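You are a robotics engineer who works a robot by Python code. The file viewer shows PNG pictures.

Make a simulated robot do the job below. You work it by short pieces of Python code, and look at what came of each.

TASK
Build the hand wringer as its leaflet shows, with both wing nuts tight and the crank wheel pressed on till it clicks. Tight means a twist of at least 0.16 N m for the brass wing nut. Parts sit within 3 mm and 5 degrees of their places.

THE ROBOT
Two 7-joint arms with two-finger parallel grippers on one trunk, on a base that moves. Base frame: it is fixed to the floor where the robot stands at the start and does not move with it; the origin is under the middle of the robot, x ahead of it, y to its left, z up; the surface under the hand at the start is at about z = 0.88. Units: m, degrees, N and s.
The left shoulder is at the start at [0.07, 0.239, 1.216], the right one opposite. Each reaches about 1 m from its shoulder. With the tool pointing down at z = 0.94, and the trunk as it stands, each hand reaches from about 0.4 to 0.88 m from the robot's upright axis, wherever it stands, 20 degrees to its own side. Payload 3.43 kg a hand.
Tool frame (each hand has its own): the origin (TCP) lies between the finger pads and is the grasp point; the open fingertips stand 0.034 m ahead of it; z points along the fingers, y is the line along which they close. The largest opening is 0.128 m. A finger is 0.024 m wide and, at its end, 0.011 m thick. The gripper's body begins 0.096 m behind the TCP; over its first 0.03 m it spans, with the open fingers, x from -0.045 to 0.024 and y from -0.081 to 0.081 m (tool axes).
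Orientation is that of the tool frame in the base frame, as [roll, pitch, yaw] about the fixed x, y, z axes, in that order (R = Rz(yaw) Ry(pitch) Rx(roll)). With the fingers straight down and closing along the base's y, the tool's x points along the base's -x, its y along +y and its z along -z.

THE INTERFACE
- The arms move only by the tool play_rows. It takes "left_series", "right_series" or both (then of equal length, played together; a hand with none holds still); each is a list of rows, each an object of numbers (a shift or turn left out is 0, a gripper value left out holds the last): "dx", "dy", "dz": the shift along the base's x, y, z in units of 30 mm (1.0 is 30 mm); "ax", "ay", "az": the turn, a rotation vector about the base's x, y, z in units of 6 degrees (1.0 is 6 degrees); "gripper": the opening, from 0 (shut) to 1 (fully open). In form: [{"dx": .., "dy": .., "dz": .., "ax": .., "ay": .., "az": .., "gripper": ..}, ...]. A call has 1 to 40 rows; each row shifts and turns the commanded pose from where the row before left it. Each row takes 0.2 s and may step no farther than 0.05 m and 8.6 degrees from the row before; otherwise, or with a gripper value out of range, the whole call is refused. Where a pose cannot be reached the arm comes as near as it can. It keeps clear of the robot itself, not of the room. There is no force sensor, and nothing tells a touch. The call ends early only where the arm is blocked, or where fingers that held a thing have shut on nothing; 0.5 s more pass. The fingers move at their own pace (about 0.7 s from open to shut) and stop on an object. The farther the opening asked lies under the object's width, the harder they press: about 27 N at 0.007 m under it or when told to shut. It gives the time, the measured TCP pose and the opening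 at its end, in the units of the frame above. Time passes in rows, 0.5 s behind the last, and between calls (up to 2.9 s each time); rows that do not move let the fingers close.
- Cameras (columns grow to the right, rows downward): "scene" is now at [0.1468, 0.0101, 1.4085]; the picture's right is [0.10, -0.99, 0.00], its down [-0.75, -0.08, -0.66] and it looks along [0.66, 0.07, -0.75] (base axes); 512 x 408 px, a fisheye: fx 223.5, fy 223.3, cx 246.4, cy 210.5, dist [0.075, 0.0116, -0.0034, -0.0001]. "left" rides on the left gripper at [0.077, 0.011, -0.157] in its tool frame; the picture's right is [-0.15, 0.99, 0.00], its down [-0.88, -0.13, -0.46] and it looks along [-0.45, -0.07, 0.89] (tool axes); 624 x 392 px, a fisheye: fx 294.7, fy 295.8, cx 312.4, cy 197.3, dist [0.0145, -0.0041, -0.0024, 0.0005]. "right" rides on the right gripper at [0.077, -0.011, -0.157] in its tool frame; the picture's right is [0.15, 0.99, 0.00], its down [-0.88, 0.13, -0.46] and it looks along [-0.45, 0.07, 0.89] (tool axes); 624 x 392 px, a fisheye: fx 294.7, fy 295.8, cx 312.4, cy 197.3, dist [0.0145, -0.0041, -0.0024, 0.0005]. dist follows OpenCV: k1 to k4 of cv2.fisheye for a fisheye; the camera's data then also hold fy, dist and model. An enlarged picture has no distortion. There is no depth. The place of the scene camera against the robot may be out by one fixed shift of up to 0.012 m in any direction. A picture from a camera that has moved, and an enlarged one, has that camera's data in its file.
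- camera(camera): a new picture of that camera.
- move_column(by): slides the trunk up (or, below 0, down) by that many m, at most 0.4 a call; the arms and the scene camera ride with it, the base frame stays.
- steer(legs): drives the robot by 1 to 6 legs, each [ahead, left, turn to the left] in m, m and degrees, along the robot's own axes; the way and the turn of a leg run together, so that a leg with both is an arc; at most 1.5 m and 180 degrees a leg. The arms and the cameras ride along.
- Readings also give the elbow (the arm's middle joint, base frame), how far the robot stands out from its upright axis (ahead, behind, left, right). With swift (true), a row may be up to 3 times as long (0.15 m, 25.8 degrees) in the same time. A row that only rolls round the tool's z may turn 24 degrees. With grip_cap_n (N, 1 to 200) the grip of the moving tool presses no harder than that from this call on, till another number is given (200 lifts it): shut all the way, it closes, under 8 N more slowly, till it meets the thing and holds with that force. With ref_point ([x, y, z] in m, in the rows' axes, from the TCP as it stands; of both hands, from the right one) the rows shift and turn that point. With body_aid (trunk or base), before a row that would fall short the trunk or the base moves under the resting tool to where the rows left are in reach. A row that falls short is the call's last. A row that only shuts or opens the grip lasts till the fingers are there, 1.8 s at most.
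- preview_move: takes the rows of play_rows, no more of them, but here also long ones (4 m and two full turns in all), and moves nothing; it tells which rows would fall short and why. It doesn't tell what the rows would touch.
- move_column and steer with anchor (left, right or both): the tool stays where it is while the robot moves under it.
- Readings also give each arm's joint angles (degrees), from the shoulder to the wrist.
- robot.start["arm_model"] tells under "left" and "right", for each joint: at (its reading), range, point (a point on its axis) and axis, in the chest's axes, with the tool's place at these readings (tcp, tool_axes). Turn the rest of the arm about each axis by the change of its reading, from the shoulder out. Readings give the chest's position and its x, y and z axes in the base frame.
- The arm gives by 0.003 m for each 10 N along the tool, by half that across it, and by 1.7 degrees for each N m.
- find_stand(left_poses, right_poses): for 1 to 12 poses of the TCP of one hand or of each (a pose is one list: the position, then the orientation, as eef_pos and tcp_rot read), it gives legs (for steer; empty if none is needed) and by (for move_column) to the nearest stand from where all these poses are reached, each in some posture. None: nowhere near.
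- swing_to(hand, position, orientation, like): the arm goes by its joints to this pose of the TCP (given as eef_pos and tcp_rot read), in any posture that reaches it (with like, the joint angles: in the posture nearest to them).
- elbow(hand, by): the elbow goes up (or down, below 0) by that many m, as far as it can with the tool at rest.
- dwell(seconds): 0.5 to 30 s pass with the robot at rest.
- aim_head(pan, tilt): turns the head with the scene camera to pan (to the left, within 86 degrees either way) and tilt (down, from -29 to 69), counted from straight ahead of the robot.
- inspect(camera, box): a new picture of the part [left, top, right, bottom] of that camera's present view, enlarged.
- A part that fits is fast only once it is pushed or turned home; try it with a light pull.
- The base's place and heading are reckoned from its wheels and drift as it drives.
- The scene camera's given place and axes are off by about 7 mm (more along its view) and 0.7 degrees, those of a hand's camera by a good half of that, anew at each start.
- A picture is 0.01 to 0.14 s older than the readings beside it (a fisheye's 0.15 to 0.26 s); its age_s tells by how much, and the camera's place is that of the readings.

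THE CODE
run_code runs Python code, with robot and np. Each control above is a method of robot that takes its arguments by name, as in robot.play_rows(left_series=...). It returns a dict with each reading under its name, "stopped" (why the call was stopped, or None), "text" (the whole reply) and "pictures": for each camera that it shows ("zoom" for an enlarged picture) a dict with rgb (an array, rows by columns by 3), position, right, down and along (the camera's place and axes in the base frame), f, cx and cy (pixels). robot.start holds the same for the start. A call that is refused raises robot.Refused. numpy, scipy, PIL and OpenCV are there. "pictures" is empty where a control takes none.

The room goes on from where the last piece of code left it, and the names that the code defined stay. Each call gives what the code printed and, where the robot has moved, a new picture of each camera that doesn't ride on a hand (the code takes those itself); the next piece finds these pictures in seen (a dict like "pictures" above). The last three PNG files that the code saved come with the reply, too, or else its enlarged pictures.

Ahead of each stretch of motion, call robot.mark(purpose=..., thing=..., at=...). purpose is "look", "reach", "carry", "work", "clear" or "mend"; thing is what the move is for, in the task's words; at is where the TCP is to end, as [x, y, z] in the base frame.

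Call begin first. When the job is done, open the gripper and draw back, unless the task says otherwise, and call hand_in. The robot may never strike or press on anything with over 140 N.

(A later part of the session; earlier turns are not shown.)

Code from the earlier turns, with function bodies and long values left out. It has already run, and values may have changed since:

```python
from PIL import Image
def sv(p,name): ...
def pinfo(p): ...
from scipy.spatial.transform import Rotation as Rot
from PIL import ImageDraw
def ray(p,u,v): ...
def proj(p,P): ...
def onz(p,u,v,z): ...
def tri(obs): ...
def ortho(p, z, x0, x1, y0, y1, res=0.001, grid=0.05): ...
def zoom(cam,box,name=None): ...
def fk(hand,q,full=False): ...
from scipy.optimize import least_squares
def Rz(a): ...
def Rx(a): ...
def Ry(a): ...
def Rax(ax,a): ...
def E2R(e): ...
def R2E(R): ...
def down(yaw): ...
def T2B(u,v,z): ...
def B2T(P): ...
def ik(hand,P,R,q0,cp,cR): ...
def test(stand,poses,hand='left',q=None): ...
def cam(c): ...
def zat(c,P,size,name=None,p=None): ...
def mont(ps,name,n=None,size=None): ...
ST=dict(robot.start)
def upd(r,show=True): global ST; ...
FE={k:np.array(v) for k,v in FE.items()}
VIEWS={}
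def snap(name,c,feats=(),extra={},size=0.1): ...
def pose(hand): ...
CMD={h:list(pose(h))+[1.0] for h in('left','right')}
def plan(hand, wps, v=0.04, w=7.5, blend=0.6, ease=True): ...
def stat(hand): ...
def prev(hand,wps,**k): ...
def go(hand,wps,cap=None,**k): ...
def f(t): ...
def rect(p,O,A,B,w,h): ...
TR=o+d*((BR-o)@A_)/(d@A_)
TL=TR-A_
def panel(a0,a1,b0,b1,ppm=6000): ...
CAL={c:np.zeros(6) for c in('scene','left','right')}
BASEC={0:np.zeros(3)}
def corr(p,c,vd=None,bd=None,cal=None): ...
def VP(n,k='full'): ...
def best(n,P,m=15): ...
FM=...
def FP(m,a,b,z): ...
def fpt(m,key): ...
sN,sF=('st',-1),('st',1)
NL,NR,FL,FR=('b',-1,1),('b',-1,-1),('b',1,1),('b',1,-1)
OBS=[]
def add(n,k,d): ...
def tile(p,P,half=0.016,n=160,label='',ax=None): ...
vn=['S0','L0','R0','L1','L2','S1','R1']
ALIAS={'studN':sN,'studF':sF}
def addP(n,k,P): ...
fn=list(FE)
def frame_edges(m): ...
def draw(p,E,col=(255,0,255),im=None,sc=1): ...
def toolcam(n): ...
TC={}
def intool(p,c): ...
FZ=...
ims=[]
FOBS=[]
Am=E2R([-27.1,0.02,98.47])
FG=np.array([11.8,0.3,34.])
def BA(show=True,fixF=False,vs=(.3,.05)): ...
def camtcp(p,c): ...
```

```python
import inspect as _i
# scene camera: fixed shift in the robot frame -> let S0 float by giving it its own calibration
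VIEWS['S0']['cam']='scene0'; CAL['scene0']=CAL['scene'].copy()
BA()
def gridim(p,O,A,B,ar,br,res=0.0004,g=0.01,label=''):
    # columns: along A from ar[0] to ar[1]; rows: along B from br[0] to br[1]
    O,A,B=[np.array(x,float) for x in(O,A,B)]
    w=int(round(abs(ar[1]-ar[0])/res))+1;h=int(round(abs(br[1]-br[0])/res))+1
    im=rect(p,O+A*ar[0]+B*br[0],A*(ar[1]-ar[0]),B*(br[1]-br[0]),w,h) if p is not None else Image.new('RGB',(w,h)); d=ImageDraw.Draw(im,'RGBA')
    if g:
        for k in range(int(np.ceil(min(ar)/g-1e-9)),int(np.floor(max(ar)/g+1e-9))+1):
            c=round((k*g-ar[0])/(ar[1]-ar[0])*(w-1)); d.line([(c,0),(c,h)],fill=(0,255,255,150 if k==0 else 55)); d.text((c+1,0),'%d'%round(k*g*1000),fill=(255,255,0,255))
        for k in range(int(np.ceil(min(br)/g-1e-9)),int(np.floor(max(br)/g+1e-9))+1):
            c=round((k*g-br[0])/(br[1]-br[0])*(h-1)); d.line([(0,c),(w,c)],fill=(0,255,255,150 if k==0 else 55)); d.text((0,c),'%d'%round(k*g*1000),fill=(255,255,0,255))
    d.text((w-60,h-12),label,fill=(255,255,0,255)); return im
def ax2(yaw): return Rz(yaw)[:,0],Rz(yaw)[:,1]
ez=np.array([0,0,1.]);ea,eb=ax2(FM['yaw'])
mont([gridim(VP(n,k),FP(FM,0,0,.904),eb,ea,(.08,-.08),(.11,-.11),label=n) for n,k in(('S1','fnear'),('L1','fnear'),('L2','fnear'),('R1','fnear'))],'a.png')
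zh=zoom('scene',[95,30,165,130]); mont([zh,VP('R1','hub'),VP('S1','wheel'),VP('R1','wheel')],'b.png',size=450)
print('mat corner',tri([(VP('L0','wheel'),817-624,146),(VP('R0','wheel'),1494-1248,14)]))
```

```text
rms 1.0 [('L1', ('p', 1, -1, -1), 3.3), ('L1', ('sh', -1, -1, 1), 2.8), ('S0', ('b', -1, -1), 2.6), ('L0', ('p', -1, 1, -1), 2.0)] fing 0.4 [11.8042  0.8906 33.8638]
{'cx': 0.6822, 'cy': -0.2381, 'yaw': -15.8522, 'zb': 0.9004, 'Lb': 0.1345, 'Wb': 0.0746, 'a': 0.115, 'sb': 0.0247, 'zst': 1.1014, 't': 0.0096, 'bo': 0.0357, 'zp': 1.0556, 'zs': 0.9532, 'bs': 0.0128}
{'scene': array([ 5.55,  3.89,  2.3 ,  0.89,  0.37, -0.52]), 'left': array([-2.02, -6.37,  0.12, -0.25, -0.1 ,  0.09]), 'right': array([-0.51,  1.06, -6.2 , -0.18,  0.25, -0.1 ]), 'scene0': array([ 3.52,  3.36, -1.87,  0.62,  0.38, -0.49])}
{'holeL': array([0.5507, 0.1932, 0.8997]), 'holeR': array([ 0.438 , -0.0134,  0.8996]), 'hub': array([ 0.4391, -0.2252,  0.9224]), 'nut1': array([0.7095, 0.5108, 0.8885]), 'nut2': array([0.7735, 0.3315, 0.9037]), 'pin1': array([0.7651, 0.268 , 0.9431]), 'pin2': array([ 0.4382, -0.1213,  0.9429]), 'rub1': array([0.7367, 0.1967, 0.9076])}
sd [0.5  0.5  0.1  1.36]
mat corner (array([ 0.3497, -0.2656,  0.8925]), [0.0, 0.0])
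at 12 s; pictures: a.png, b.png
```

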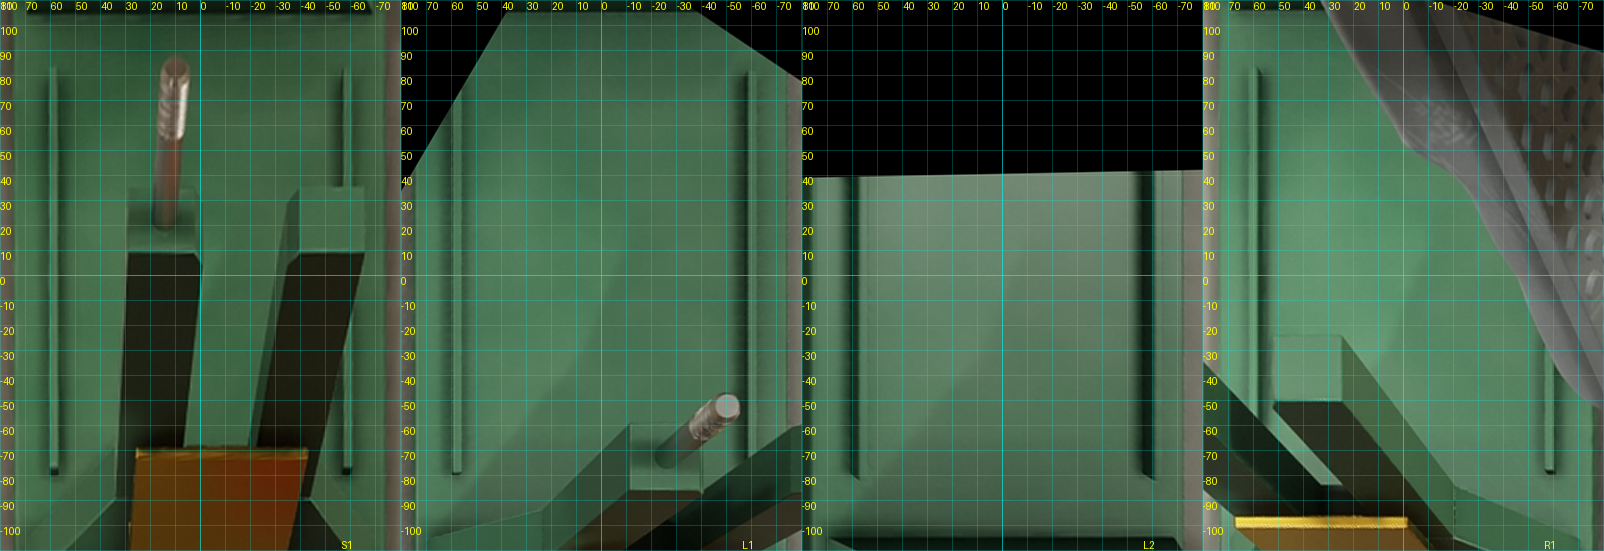

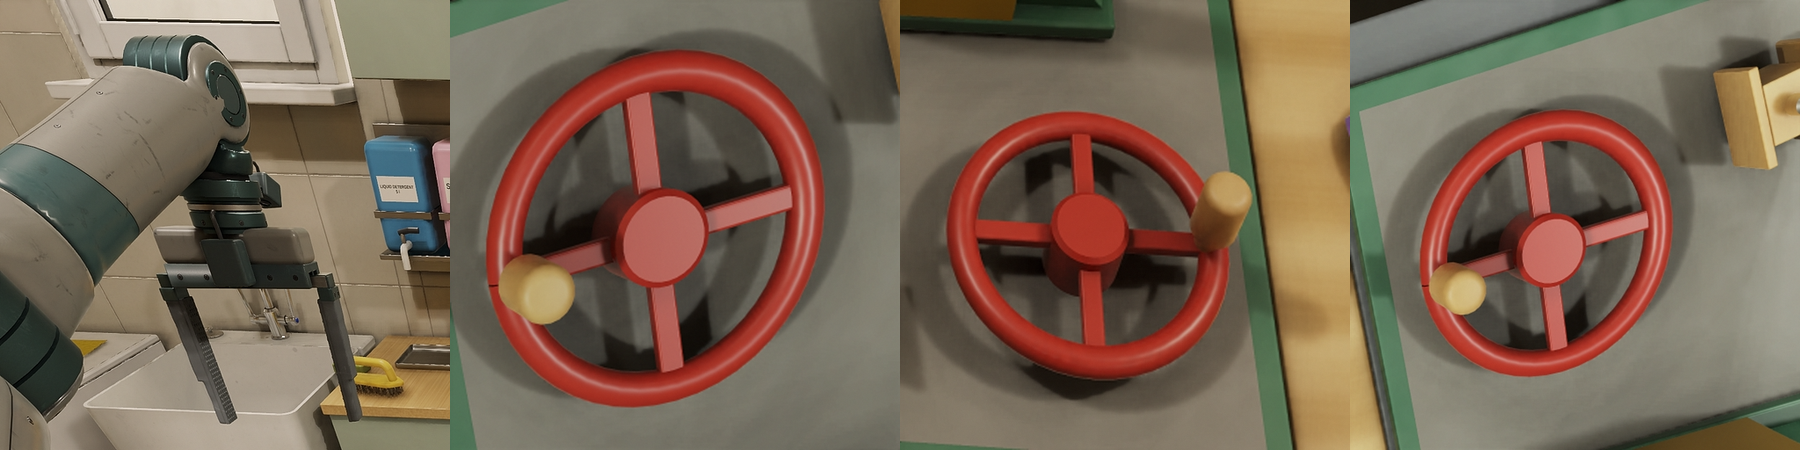

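```python
ZT=0.8915
def segdist(a,b,c,d):
    A=np.linspace(a,b,25);B=np.linspace(c,d,25); return np.linalg.norm(A[:,None]-B[None],axis=2).min()
def check(hand,wps,**k):
    rows,_=plan(hand,wps,**k); P,R,_=CMD[hand]; P=P.copy(); q=np.array(ST[hand+'_joint angles'],float)
    cp=np.array(ST['chest position']);cR=np.array(ST['chest axes']).T; mc=ms=9; me=0; qs=[]
    for r_ in rows:
        P=P+0.03*np.array([r_['dx'],r_['dy'],r_['dz']]); R=Rot.from_rotvec(np.radians(6*np.array([r_['ax'],r_['ay'],r_['az']]))).as_matrix()@R
        q,e=ik(hand,P,R,q,cp,cR); me=max(me,e); pts=fk(hand,q,True)[2]@cR.T+cp; qs.append(q)
        for a,b in((pts[1],pts[3]),(pts[3],pts[4]),(pts[4],pts[5])):
            mc=min(mc,segdist(a,b,TL,TR)); ms=min(ms,segdist(a,b,FE['studN'],FE['studF']))
    print('model: ikerr %.1f card %.3f studs %.3f'%(me,mc,ms),'q',q.round(0),'elbow',pts[3].round(3),'qmin',np.min(qs,0).round(0),'qmax',np.max(qs,0).round(0)); prev(hand,wps,**k)
def now(hand):
    p=cam(hand); return camtcp(p,hand)
def sync(hand,do=True):
    P,R=now(hand); print('true-cmd mm',((P-CMD[hand][0])*1000).round(2),'deg',np.degrees(Rot.from_matrix(R@CMD[hand][1].T).as_rotvec()).round(2))
    if do: CMD[hand][0]=P;CMD[hand][1]=R
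    return P,R
def mark(p,t,at): robot.mark(purpose=p,thing=t,at=[round(float(x),4) for x in at])
def up(P,d): return np.array(P)+[0,0,d]
def atz(P,z): return np.array([P[0],P[1],z])
trayC=np.array([.6003,.0332,.912]); trayY=64.55
G=atz(trayC-0.018*ax2(trayY)[0],0.933)
W=[(atz(G,1.25)+[0.02,0.0,0],down(trayY-8)),(up(G,.12),down(trayY),.122),(up(G,.05),)]
check('left',W)
mark('reach','drip tray',G); go('left',W); sync('left')
v=snap('L3','left',['holeL','holeR','rub1','pin1'],{'tray':(trayC,.2)})
mont([v['full'],v['z']['tray']],'a.png')
```

```text
model: ikerr 0.0 card 0.168 studs 0.232 q [  82.   70. -103.  132.   74.  -77.  -10.] elbow [0.65  0.339 1.304] qmin [  82.   63. -103.   51.   74. -113. -154.] qmax [109.  75. -87. 135. 108. -77. -10.]
18 rows; every row is in reach
left t 16.4 P [0.5904 0.0195 0.9846] err mm [-2.2  2.6  1.6] rot err [ 0.   -0.22  0.05] w 0.122 q [80.7, 70.6, -101.0, 133.5, 73.5, -77.9, -9.3] elb z 1.2999 chest [0.053, 0.0242, 1.3361]
true-cmd mm [-1.54  3.48  0.89] deg [-0.03 -0.2   0.06]
at 16 s; pictures: scene, a.png
```

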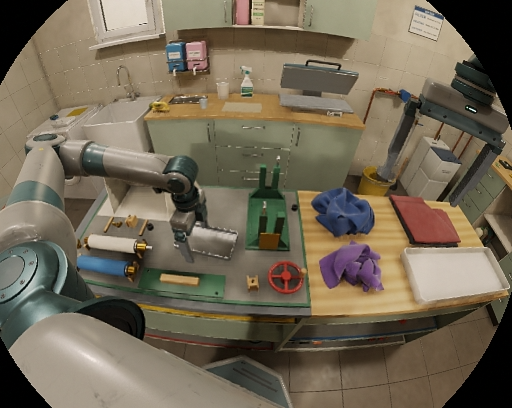

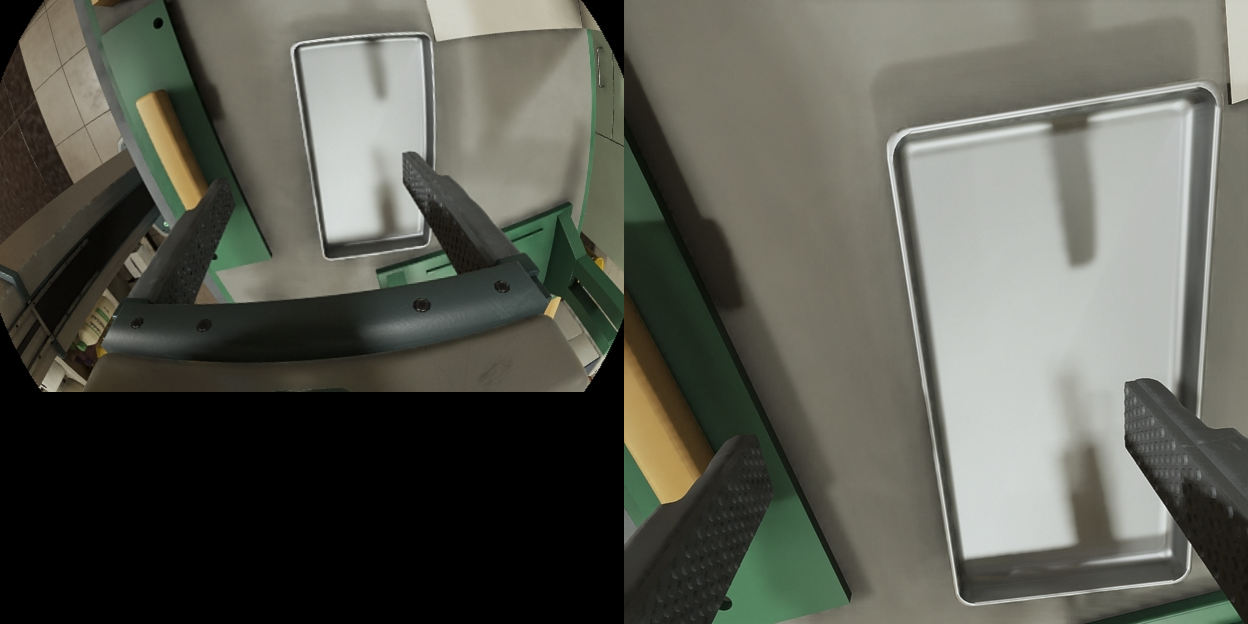

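```python
vs=snap('S2','scene',[],{'tray':([.63,0,.91],.25)})
a=VIEWS['S1']['full']['rgb'].astype(int);b=vs['full']['rgb'].astype(int)
mont([Image.fromarray(x[150:320,70:330].astype(np.uint8)).resize((780,510),Image.BICUBIC) for x in(a,b)],'b.png')
v=snap('L3','left',[],{'tray':([.635,0.01,.91],.2)})
mont([ortho(VP(n,'tray'),0.912,.53,.76,-.13,.15,res=.0004,grid=.02) for n in('L3','S2')],'a.png')
```

```text
at 16 s; pictures: b.png, a.png
```

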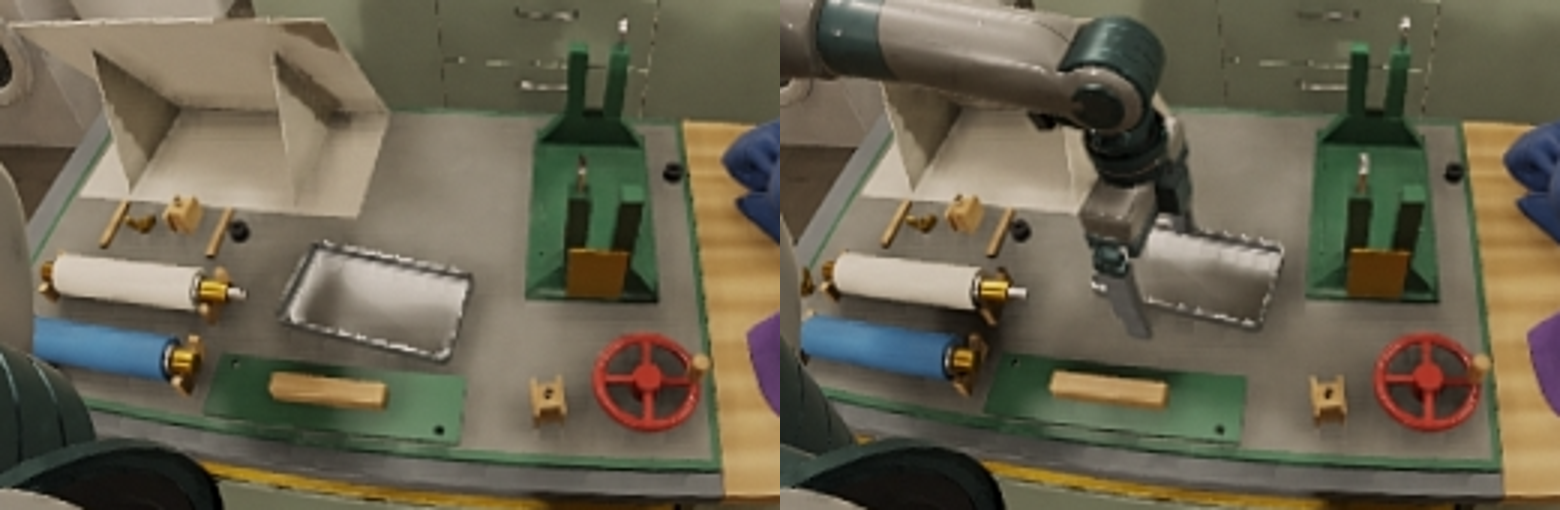

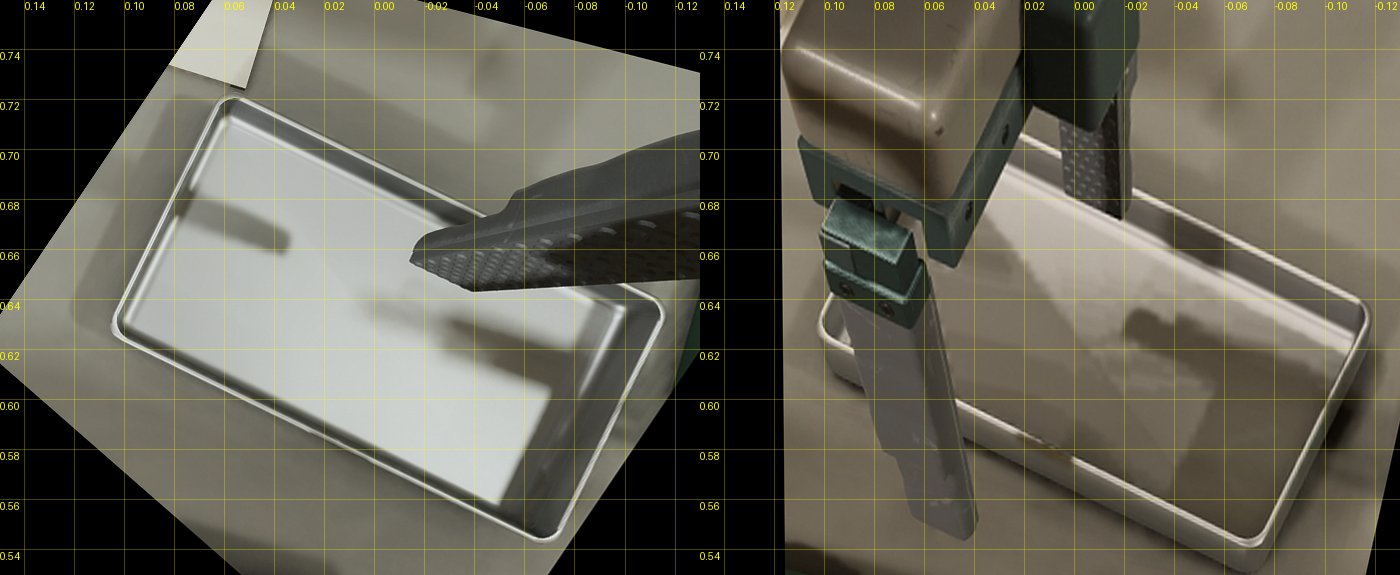

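```python
v=snap('L3','left',[],{'NL':(fpt(FM,NL),.08),'FL':(fpt(FM,FL),.08),'sh':(fpt(FM,('sh',1,-1,1)),.08)})
vs=snap('S2','scene',['holeL','holeR','studN','studF','pin2','hub','rub1','rub2','nut1'])
LAST=[]
def gp(k): return FE[k] if isinstance(k,str) else fpt(FM,k)
def tiles(lst,name='a.png',n=None,half=0.008):
    LAST[:]=[(a,k,gp(k).copy(),half,VP(a)) for a,k in lst]
    mont([tile(best(a,gp(k),5),gp(k),half=half,label=a+str(k)) for a,k in lst],name,n=n or min(len(lst),11))
def picks(pts,n=11):
    for x,y in pts:
        a,k,P,half,q=LAST[int(y//160)*n+int(x//160)]; s=2*half/159; key=ALIAS.get(k,k)
        OBS[:]=[o for o in OBS if not(o[0]==a and o[2]==key)]
        OBS.append((a,'full',key,tuple(proj(q,P+np.array([-(y%160-79.5)*s,-(x%160-79.5)*s,0])))))
tiles([('L3',k) for k in('holeL','holeR',NL,FL,('sh',1,-1,1),('sl',1,-1,1))]+[('S2',k) for k in('holeL','holeR','studN','studF','pin2','rub1','rub2','nut1')]+[('L1','rub2'),('L0','rub2'),('S1','rub2'),('S0','rub2'),('L2','studF'),('L0','studF'),('L0','studN'),('S1','studF')])
```

```text
at 16 s; pictures: a.png
```

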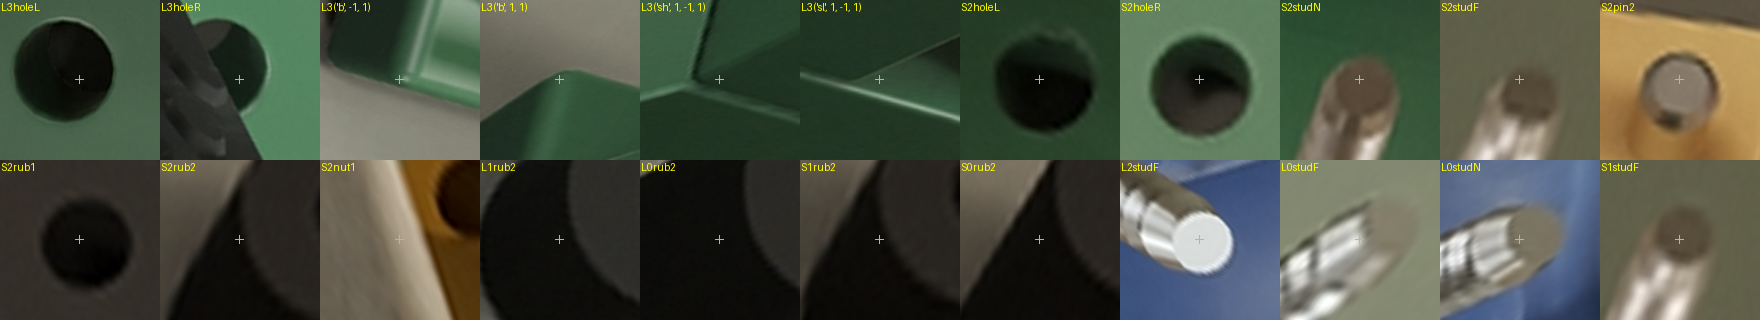

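```python
picks([(64,69),(217,69),(692,83),(1045,83),(1200,85),(1365,89),(1528,96),(1679,89),(86,244),(1202,242),(1390,228),(1538,235),(1684,234)])
FE['rub2']+=np.array([.005,-.013,.0015]); FE['nut1']=np.array([.697,.497,.9037]); OBS[:]=[o for o in OBS if o[2]!='nut1']
import re
_BA=BA
def BA(show=True,fixF=False,vs=(.4,.07)):
    fk_=[] if fixF else list(FM); vn=sorted({o[0] for o in OBS}); pn=sorted({o[2] for o in OBS if isinstance(o[2],str)}); bn=list(BASEC)
    sc=np.array([1 if k=='yaw' else 1000 for k in fk_])
    x0=np.concatenate([np.array([FM[k] for k in fk_])*sc]+[CAL[c] for c in CAL]+[BASEC[b] for b in bn]+[VIEWS[n].get('d',np.zeros(6)) for n in vn]+[FE[k]*1000 for k in pn]+[FG])
    def put(x):
        i=len(fk_); FM.update(zip(fk_,x[:i]/sc))
        for c in CAL: CAL[c]=x[i:i+6].copy(); i+=6
        for b in bn: BASEC[b]=x[i:i+3].copy(); i+=3
        for n in vn: VIEWS[n]['d']=x[i:i+6].copy(); i+=6
        for k in pn: FE[k]=x[i:i+3]/1000; i+=3
        FG[:]=x[i:]
    loc=[]
    for n,k,key,uv in OBS:
        z=dict(VIEWS[n]['z'][k] if k!='full' else VIEWS[n]['full']); z.update(right=[1,0,0],down=[0,1,0],along=[0,0,1]); loc.append(ray(z,*uv)[1])
    loc=np.array(loc); wt=np.array([1 if (isinstance(o[2],str) or o[2][0]=='st') else (.3 if o[2][0]=='b' else .6) for o in OBS]); vi=[vn.index(o[0]) for o in OBS]; keys=list({o[2] for o in OBS}); ki=[keys.index(o[2]) for o in OBS]
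    def f(x):
        put(x); qs=[VP(n) for n in vn]; O=np.array([q['position'] for q in qs])[vi]; A=np.array([[q['right'],q['down'],q['along']] for q in qs])[vi]
        e=np.array([FE[k] if isinstance(k,str) else fpt(FM,k) for k in keys])[ki]-O; d=np.einsum('ni,nij->nj',loc,A)
        r=[(np.cross(d,e)*1000*(wt/(0.1+0.4*np.linalg.norm(e,axis=1)))[:,None]).ravel()]
        Q={c:intool({},c) for c in TC}
        for c,s,sx,w,l in FOBS:
            q=Q[c]; r.append(np.cross(l@np.array([q['right'],q['down'],q['along']]),np.array([sx*FG[0],s*(w*500+FG[1]),FG[2]])-q['position']*1000)/0.3)
        r.append((FG-[12,.5,34])/[.5,.6,.7])
        for c in CAL: r.append(CAL[c]/(np.array([7,7,9,.5,.5,.5]) if c[0]=='s' else np.array([3,3,4,.3,.3,.3])))
        for b in bn: r.append(BASEC[b]/np.array([10,10,2]))
        for n in vn: r.append(VIEWS[n]['d']/np.repeat(vs,3))
        for k in pn: r.append((FE[k]-F0[k])*5)
        return np.concatenate(r)
    F0={k:FE[k].copy() for k in pn}
    s=least_squares(f,x0,loss='soft_l1',f_scale=2,max_nfev=40); r=f(s.x)
    e=np.linalg.norm(r[:3*len(OBS)].reshape(-1,3),axis=1)
    FE['studN']=fpt(FM,sN);FE['studF']=fpt(FM,sF)
    print('rms',np.sqrt((e**2).mean()).round(2),[(OBS[i][0],OBS[i][2],float(e[i].round(1))) for i in np.argsort(-e)[:3]],'fing',np.abs(r[3*len(OBS):3*len(OBS)+3*len(FOBS)]).max().round(1),FG)
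    print({k:round(float(v),4) for k,v in FM.items()}); print({c:CAL[c].round(2) for c in ('left','scene')})
    if show: print({k:FE[k] for k in pn})
BA();print({n:VIEWS[n]['d'].round(2) for n in VIEWS})
FEt=np.array([.6327,-.0052,.911]);ta,tb=ax2(trayY)
mont([gridim(VP(n,'tray'),FEt,ta,tb,(.11,-.11),(-.065,.065),res=.0003,g=.05) for n in('L3','S2')],'a.png')
```

```text
rms 0.92 [('L1', ('p', 1, -1, -1), 3.5), ('L1', ('sh', -1, -1, 1), 2.8), ('S0', ('b', -1, -1), 2.5)] fing 0.3 [11.7709  0.7445 33.9091]
{'cx': 0.6823, 'cy': -0.2377, 'yaw': -15.8556, 'zb': 0.8992, 'Lb': 0.1346, 'Wb': 0.0746, 'a': 0.115, 'sb': 0.0247, 'zst': 1.1007, 't': 0.0096, 'bo': 0.0357, 'zp': 1.0546, 'zs': 0.952, 'bs': 0.0128}
{'left': array([-2.03, -6.06,  0.85, -0.17, -0.09,  0.09]), 'scene': array([ 4.88,  3.67,  2.12,  0.86,  0.36, -0.6 ])}
{'holeL': array([0.5509, 0.1944, 0.8978]), 'holeR': array([ 0.438 , -0.0127,  0.8978]), 'hub': array([ 0.4391, -0.2249,  0.9207]), 'nut2': array([0.7743, 0.3332, 0.9017]), 'pin1': array([0.7659, 0.2694, 0.9411]), 'pin2': array([ 0.4382, -0.1208,  0.9413]), 'rub1': array([0.7373, 0.198 , 0.9057])}
{'L1': array([ 0.03, -0.15,  0.13,  0.04, -0.04, -0.03]), 'L2': array([-0.09, -0.14, -0.04, -0.  ,  0.  , -0.03]), 'S1': array([ 0.09,  0.04, -0.  ,  0.01,  0.04,  0.02]), 'R1': array([ 0.2 , -0.24,  0.06,  0.03,  0.05,  0.01]), 'S0': array([ 0.01,  0.01, -0.  ,  0.01,  0.01, -0.01]), 'L0': array([ 0.16, -0.13, -0.11, -0.  ,  0.04,  0.07]), 'R0': array([-0.19,  0.27, -0.22, -0.04, -0.04, -0.03]), 'L3': array([ 0.15,  0.38,  0.12, -0.05,  0.03,  0.  ]), 'S2': array([-0.08, -0.02,  0.01,  0.01, -0.04, -0.03])}
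at 16 s; pictures: a.png
```

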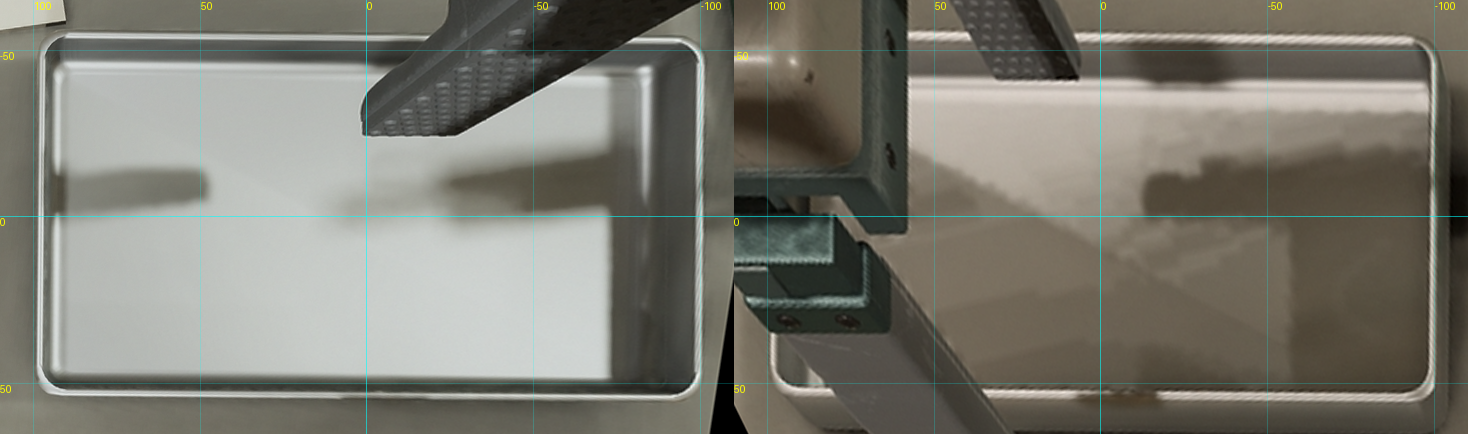

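```python
ZT=.8895; ea,eb=ax2(FM['yaw']); trayY=64.1; trayC=FEt-0.0012*ta; ta,tb=ax2(trayY)
def F(a,b,z): return FP(FM,a,b,z)
def toF(P): return Rz(-FM['yaw'])@(np.array(P)-[FM['cx'],FM['cy'],0])
def grip(hand,w,cap=None):
    a={hand+'_series':[{'gripper':float(w/.128)}]}
    if cap: a['grip_cap_n']=cap
    r=upd(robot.play_rows(**a),False); CMD[hand][2]=w/.128; stat(hand)
G=atz(trayC-0.018*ta,0.932)
W=[(up(G,.04),down(trayY),.128),(G,)]
check('left',W,v=[.03,.015],blend=.4)
mark('reach','drip tray',G); go('left',W,v=[.03,.015],blend=.4); sync('left',False)
grip('left',.098)
v=snap('L4','left',[],{'tray':(trayC,.2)})
mont([gridim(VP('L4','tray'),trayC,ta,tb,(.11,-.11),(-.065,.065),res=.0003,g=.05)],'a.png')
```

```text
model: ikerr 0.0 card 0.117 studs 0.180 q [  77.   63. -102.  121.   72.  -73.  -13.] elbow [0.663 0.295 1.278] qmin [  77.   63. -102.  121.   72.  -77.  -13.] qmax [  80.   69. -101.  131.   75.  -73.  -11.]
7 rows; every row is in reach
left t 18.1 P [ 0.624 -0.025  0.933] err mm [-0.3 -2.5  1. ] rot err [-0.05  0.13 -0.  ] w 0.1278 q [77.2, 63.2, -102.7, 121.8, 71.5, -72.9, -12.6] elb z 1.2773 chest [0.0519, 0.0229, 1.3357]
true-cmd mm [ 0.75 -1.86  0.57] deg [-0.08  0.1   0.02]
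left t 18.7 P [ 0.6243 -0.0248  0.9326] err mm [-0.  -2.3  0.6] rot err [-0.05  0.13 -0.  ] w 0.1096 q [77.1, 63.2, -102.7, 121.7, 71.5, -72.8, -12.7] elb z 1.2773 chest [0.0518, 0.0229, 1.3357]
at 19 s; pictures: scene, a.png
```

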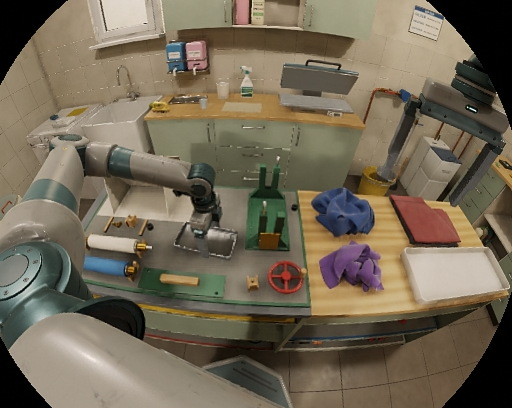

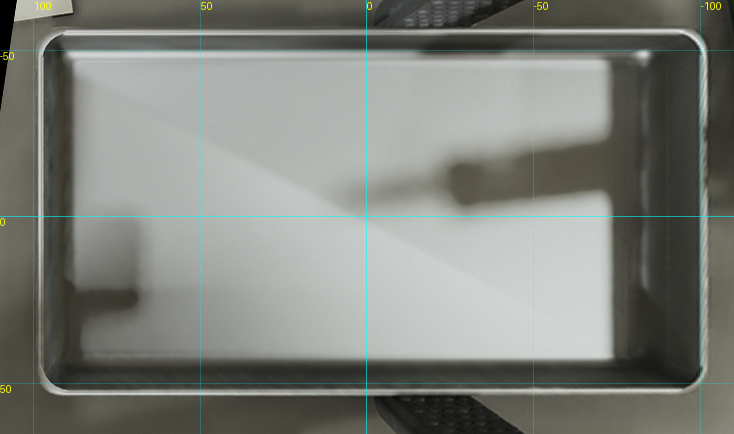

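```python
CMD['left'][0]=CMD['left'][0]+np.array([.6,-1.7,-.2])/1000
def vtcp(n):
    v=VIEWS[n]; return camtcp(corr(v['full'],v['cam'],v.get('d'),BASEC.get(v.get('base')),cal=np.zeros(6)),v['cam'])
def hold(n,Po,Ro):
    global HOLD; P,R=vtcp(n); HOLD=(R.T@(np.array(Po)-P),R.T@Ro); print('in tool',HOLD[0]*1000,R2E(HOLD[1]).round(2))
def tgt(Po,Ro,g=None):
    R=Ro@HOLD[1].T; return (np.array(Po)-R@HOLD[0],R,g)
hold('L4',trayC-.002*ta-.0013*tb,Rz(trayY))
fy=FM['yaw']+180; zt=.9115+.0097
W=[(up(CMD['left'][0],.03),),tgt(F(0,.17,zt+.02),Rz(fy)),tgt(F(0,.11,zt+.02),Rz(fy)),tgt(F(0,0,zt+.012),Rz(fy))]
k=dict(v=[.02,.03,.025,.025],blend=.5)
check('left',W,**k)
mark('carry','drip tray',tgt(F(0,0,zt),Rz(fy))[0]); go('left',W,**k); sync('left',False)
v=snap('L5','left',[],{'tray':(F(0,0,.92),.22)});vs=snap('S3','scene',[],{'tray':(F(0,0,.92),.24)})
mont([gridim(VP(n,'tray'),F(0,0,zt+.012),eb,ea,(.08,-.08),(.12,-.12),res=.0004,g=.05) for n in('L5','S3')]+[v['z']['tray']],'a.png')
```

```text
in tool [16.9751 -0.4571 21.1339] [179.92   0.11   0.04]
model: ikerr 0.0 card 0.078 studs 0.090 q [ 78.  35. -94.  85.  81. -79.  76.] elbow [0.675 0.089 1.26 ] qmin [  78.   35. -102.   85.   73.  -79.  -14.] qmax [ 80.  64. -94. 122.  81. -73.  76.]
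24 rows; every row is in reach
left t 24.3 P [ 0.6974 -0.2442  0.9545] err mm [-1.3 -2.4  0.1] rot err [-0.14 -0.05  0.01] w 0.1097 q [79.1, 35.9, -94.2, 86.5, 81.3, -78.6, 77.2] elb z 1.2641 chest [0.0539, 0.0216, 1.3334]
true-cmd mm [-2.58 -1.27 -1.08] deg [-0.26 -0.06 -0.03]
at 24 s; pictures: scene, a.png
```

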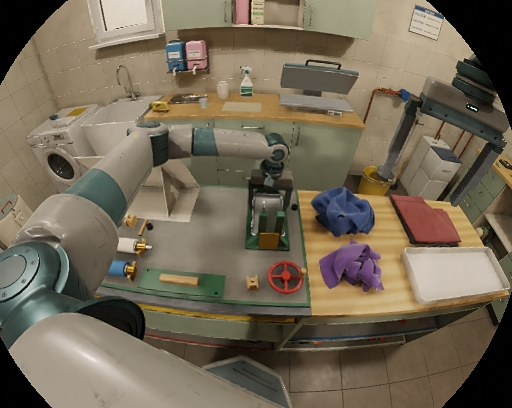

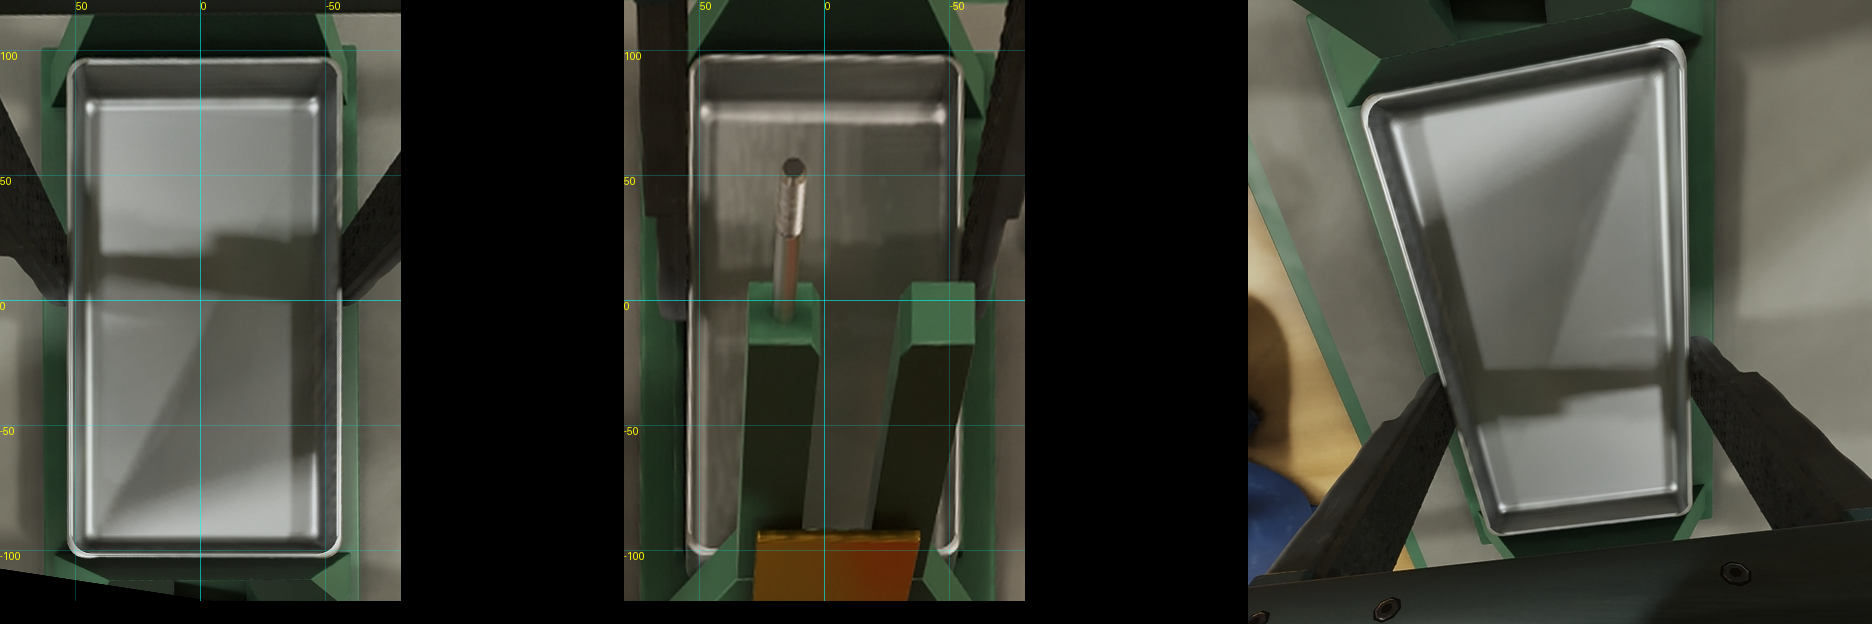

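```python
P=CMD['left'][0]+.0023*ea+.001*eb
mark('carry','drip tray',up(P,-.012)); go('left',[(up(P,-.004),),(up(P,-.012),)],v=.008,blend=.3); sync('left',False)
v=snap('L6','left',[],{'tray':(F(0,0,.92),.22)});vs=snap('S4','scene',[],{'tray':(F(0,0,.92),.24)})
mont([gridim(VP(n,'tray'),F(0,0,zt),eb,ea,(.08,-.08),(.12,-.12),res=.0004,g=.05) for n in('L6','S4')],'a.png')
print('shaft tip',tri([(VP('S0','shaft'),321,314),(VP('L0','shaft'),741-624,263),(VP('R0','shaft'),1412-1248,183)]))
print('blue tip',tri([(VP('S0','shaft'),107,461),(VP('L0','Zc'),364,500)]))
mont([gridim(VP(n,'rollers'),F(0,0,.917),eb,ea,(.72,.37),(-.12,-.32),res=.0004,g=.02,label=n) for n in('L0','S1')],'b.png')
```

```text
left t 25.3 P [ 0.7001 -0.2425  0.9443] err mm [-1.1 -1.   1.9] rot err [ 0.08 -0.01  0.01] w 0.1097 q [78.2, 35.5, -94.3, 85.2, 80.9, -78.0, 76.4] elb z 1.2565 chest [0.0535, 0.0217, 1.3335]
true-cmd mm [-1.19 -1.67  0.91] deg [ 0.   -0.09  0.14]
shaft tip (array([0.6266, 0.1777, 0.9145]), [0.1, 0.3, 0.3])
blue tip (array([0.5496, 0.2345, 0.9134]), [0.1, 0.1])
at 25 s; pictures: scene, a.png, b.png
```

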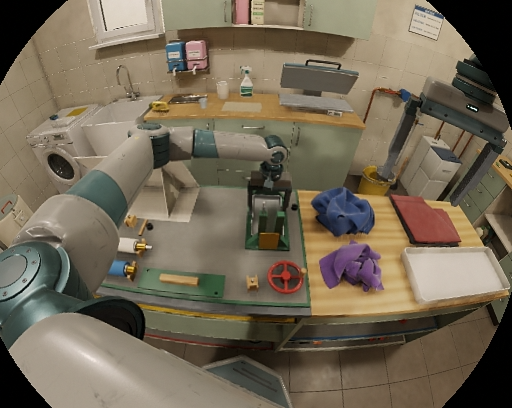

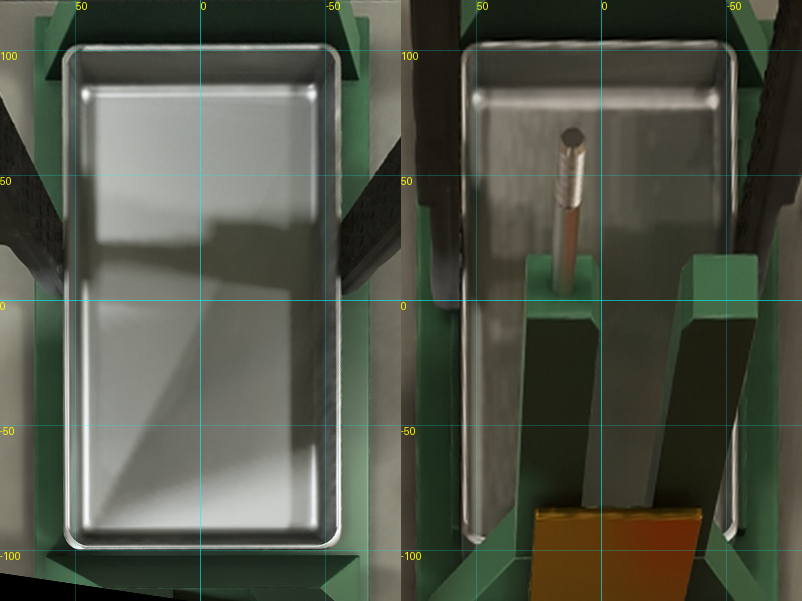

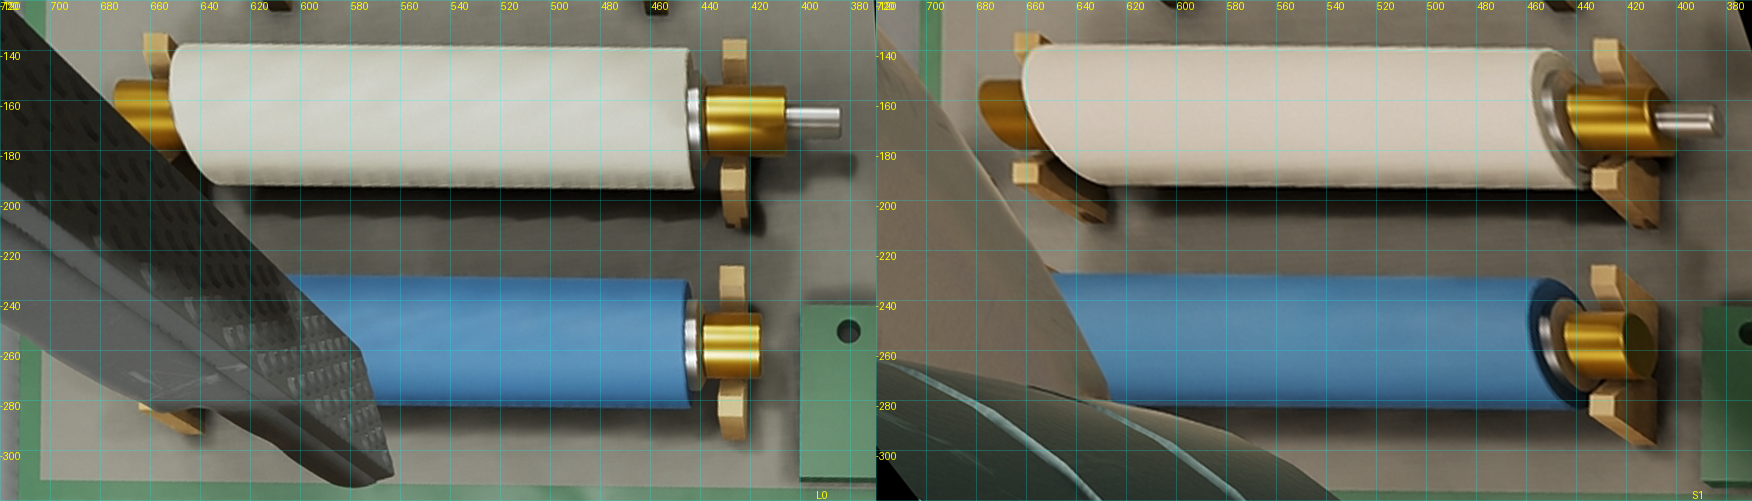

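```python
P=CMD['left'][0].copy()
mark('clear','drip tray',up(P,.05)); grip('left',.122)
ry=FM['yaw']+90-0.45
G=F(-.1675,.5435,.930)
W=[(up(P,.06),),(F(-.06,.13,1.04),down(fy-25)),(F(-.17,.33,1.04),down(ry+25),.09),(up(G,.09),down(ry),.072),(up(G,.045),)]
k=dict(v=[.025,.04,.045,.045,.025])
check('left',W,**k)
mark('reach','white roller',G); go('left',W,**k); sync('left',False)
v=snap('L7','left',['holeL','rub1','pin1','nut2','nut1'],{'e1':(F(-.168,.425,.914),.09),'e2':(F(-.166,.65,.914),.07),'mid':(F(-.167,.54,.914),.2)},size=.06)
vs=snap('S5','scene',['studN','studF','pin2','holeR'],{'tray':(F(0,0,.92),.24)})
mont([v['full'],gridim(VP('S5','tray'),F(0,0,zt),eb,ea,(.08,-.08),(.12,-.12),res=.0004,g=.05)],'a.png')
tiles([('L7',k) for k in('holeL','rub1','pin1','nut2','nut1')]+[(n,'rub2') for n in('L1','L0','S1','S2')]+[(n,'nut1') for n in('S0','R0')],'b.png')
```

```text
left t 25.9 P [ 0.7003 -0.243   0.9426] err mm [-0.9 -1.5  0.2] rot err [0.11 0.09 0.01] w 0.1223 q [78.2, 35.5, -94.3, 85.1, 81.0, -78.0, 76.3] elb z 1.257 chest [0.0538, 0.0215, 1.3333]
model: ikerr 0.0 card 0.107 studs 0.088 q [  81.  110. -105.  117.   82.  -67.  -57.] elbow [0.445 0.546 1.344] qmin [  79.   36. -105.   85.   82.  -84.  -57.] qmax [ 85. 111. -93. 135.  85. -67.  76.]
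20 rows; every row is in reach
left t 31.3 P [0.6695 0.3294 0.9761] err mm [-0.2 -1.5  1.1] rot err [-0.29  0.08 -0.29] w 0.0709 q [80.8, 110.2, -104.5, 117.8, 81.9, -67.8, -56.6] elb z 1.3448 chest [0.0509, 0.025, 1.3334]
true-cmd mm [ 0.24 -1.97  0.34] deg [-0.24  0.09 -0.15]
at 31 s; pictures: scene, a.png, b.png
```

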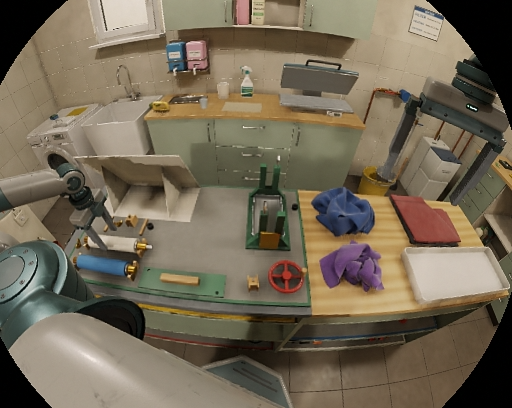

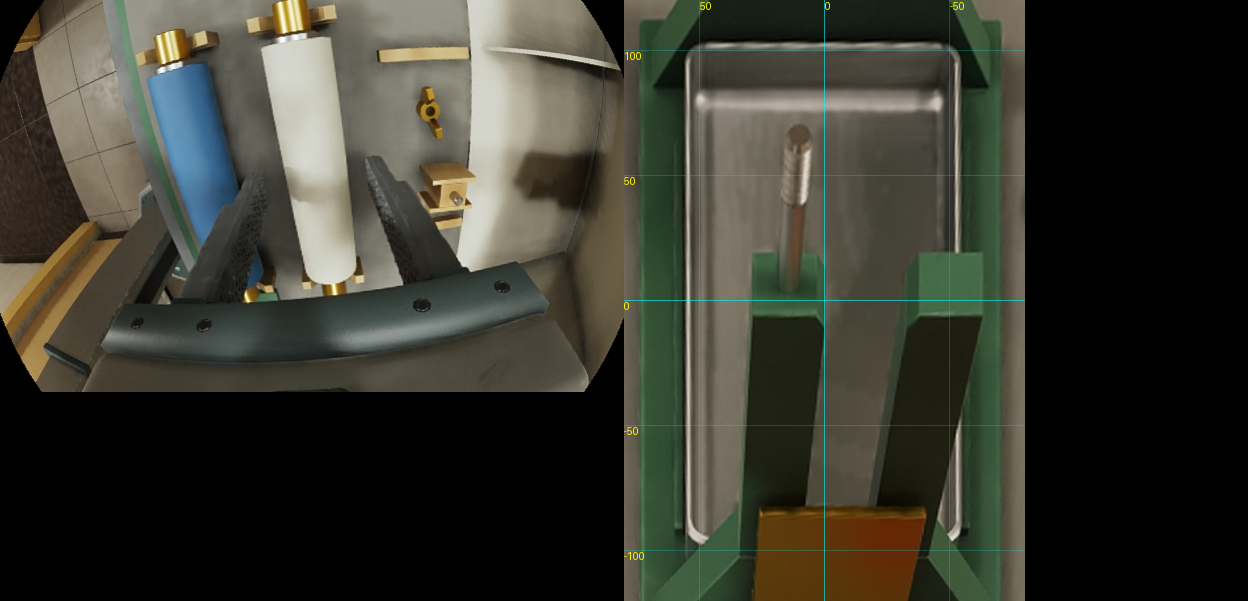

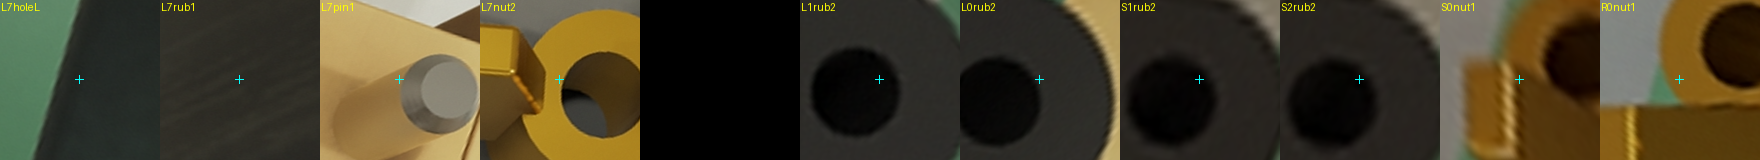

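```python
picks([(448,89),(604,94),(856,91),(996,101),(1172,100),(1333,102),(1588,56),(1745,44)])
BA();print({n:VIEWS[n]['d'].round(2) for n in VIEWS if 'd' in VIEWS[n]},BASEC)
print([(n,VIEWS[n]['st']['robot x, y, heading']) for n in VIEWS if n[0]=='L'])
tiles([('S5',k) for k in('studN','studF','pin2','holeR')]+[('L7',k) for k in('pin1','nut2')],'b.png')
```

```text
rms 0.93 [('L1', ('p', 1, -1, -1), 3.7), ('L1', ('sh', -1, -1, 1), 2.9), ('S0', ('b', -1, -1), 2.6)] fing 0.3 [11.7575  0.6708 33.929 ]
{'cx': 0.6821, 'cy': -0.2379, 'yaw': -15.8574, 'zb': 0.8998, 'Lb': 0.1344, 'Wb': 0.0745, 'a': 0.1149, 'sb': 0.0247, 'zst': 1.1011, 't': 0.0096, 'bo': 0.0357, 'zp': 1.0549, 'zs': 0.9524, 'bs': 0.0128}
{'left': array([-2.14, -6.1 ,  1.06, -0.17, -0.07,  0.07]), 'scene': array([ 5.13,  3.62,  2.82,  0.89,  0.37, -0.57])}
{'holeL': array([0.551 , 0.1933, 0.8992]), 'holeR': array([ 0.4382, -0.0131,  0.8989]), 'hub': array([ 0.4393, -0.2249,  0.9216]), 'nut1': array([0.701 , 0.4899, 0.9038]), 'nut2': array([0.772 , 0.3307, 0.9049]), 'pin1': array([0.7642, 0.2675, 0.9436]), 'pin2': array([ 0.4384, -0.1211,  0.9422]), 'rub1': array([0.7362, 0.1967, 0.9077]), 'rub2': array([ 0.7159, -0.3602,  0.9068])}
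{'L1': array([-0.14, -0.06,  0.13,  0.04, -0.06, -0.04]), 'L2': array([ 0.  , -0.01, -0.06, -0.01,  0.03,  0.01]), 'S1': array([ 0.11,  0.02, -0.01,  0.  ,  0.04,  0.02]), 'R1': array([ 0.24, -0.21,  0.11,  0.01,  0.06,  0.03]), 'S0': array([ 0.01,  0.01, -0.  ,  0.01,  0.01, -0.01]), 'L0': array([-0.06, -0.13,  0.05, -0.  ,  0.  ,  0.08]), 'R0': array([ 0.04,  0.26, -0.23, -0.03, -0.  , -0.04]), 'L3': array([ 0.2 ,  0.82,  0.01, -0.11,  0.03, -0.01]), 'S2': array([-0.09, -0.01,  0.01,  0.01, -0.04, -0.03]), 'L7': array([-0.01, -0.55, -0.05,  0.06,  0.  , -0.02])} {0: array([ 2.0386,  1.4887, -0.4388])}
[('L1', [0.0498, 0.0224, -41.4]), ('L2', [0.0498, 0.0225, -41.4]), ('L0', [0.0019, 0.0027, -0.0]), ('L3', [0.0498, 0.0225, -41.4]), ('L4', [0.0498, 0.0225, -41.4]), ('L5', [0.0498, 0.0225, -41.4]), ('L6', [0.0498, 0.0225, -41.4]), ('L7', [0.0498, 0.0225, -41.4])]
at 31 s; pictures: b.png
```

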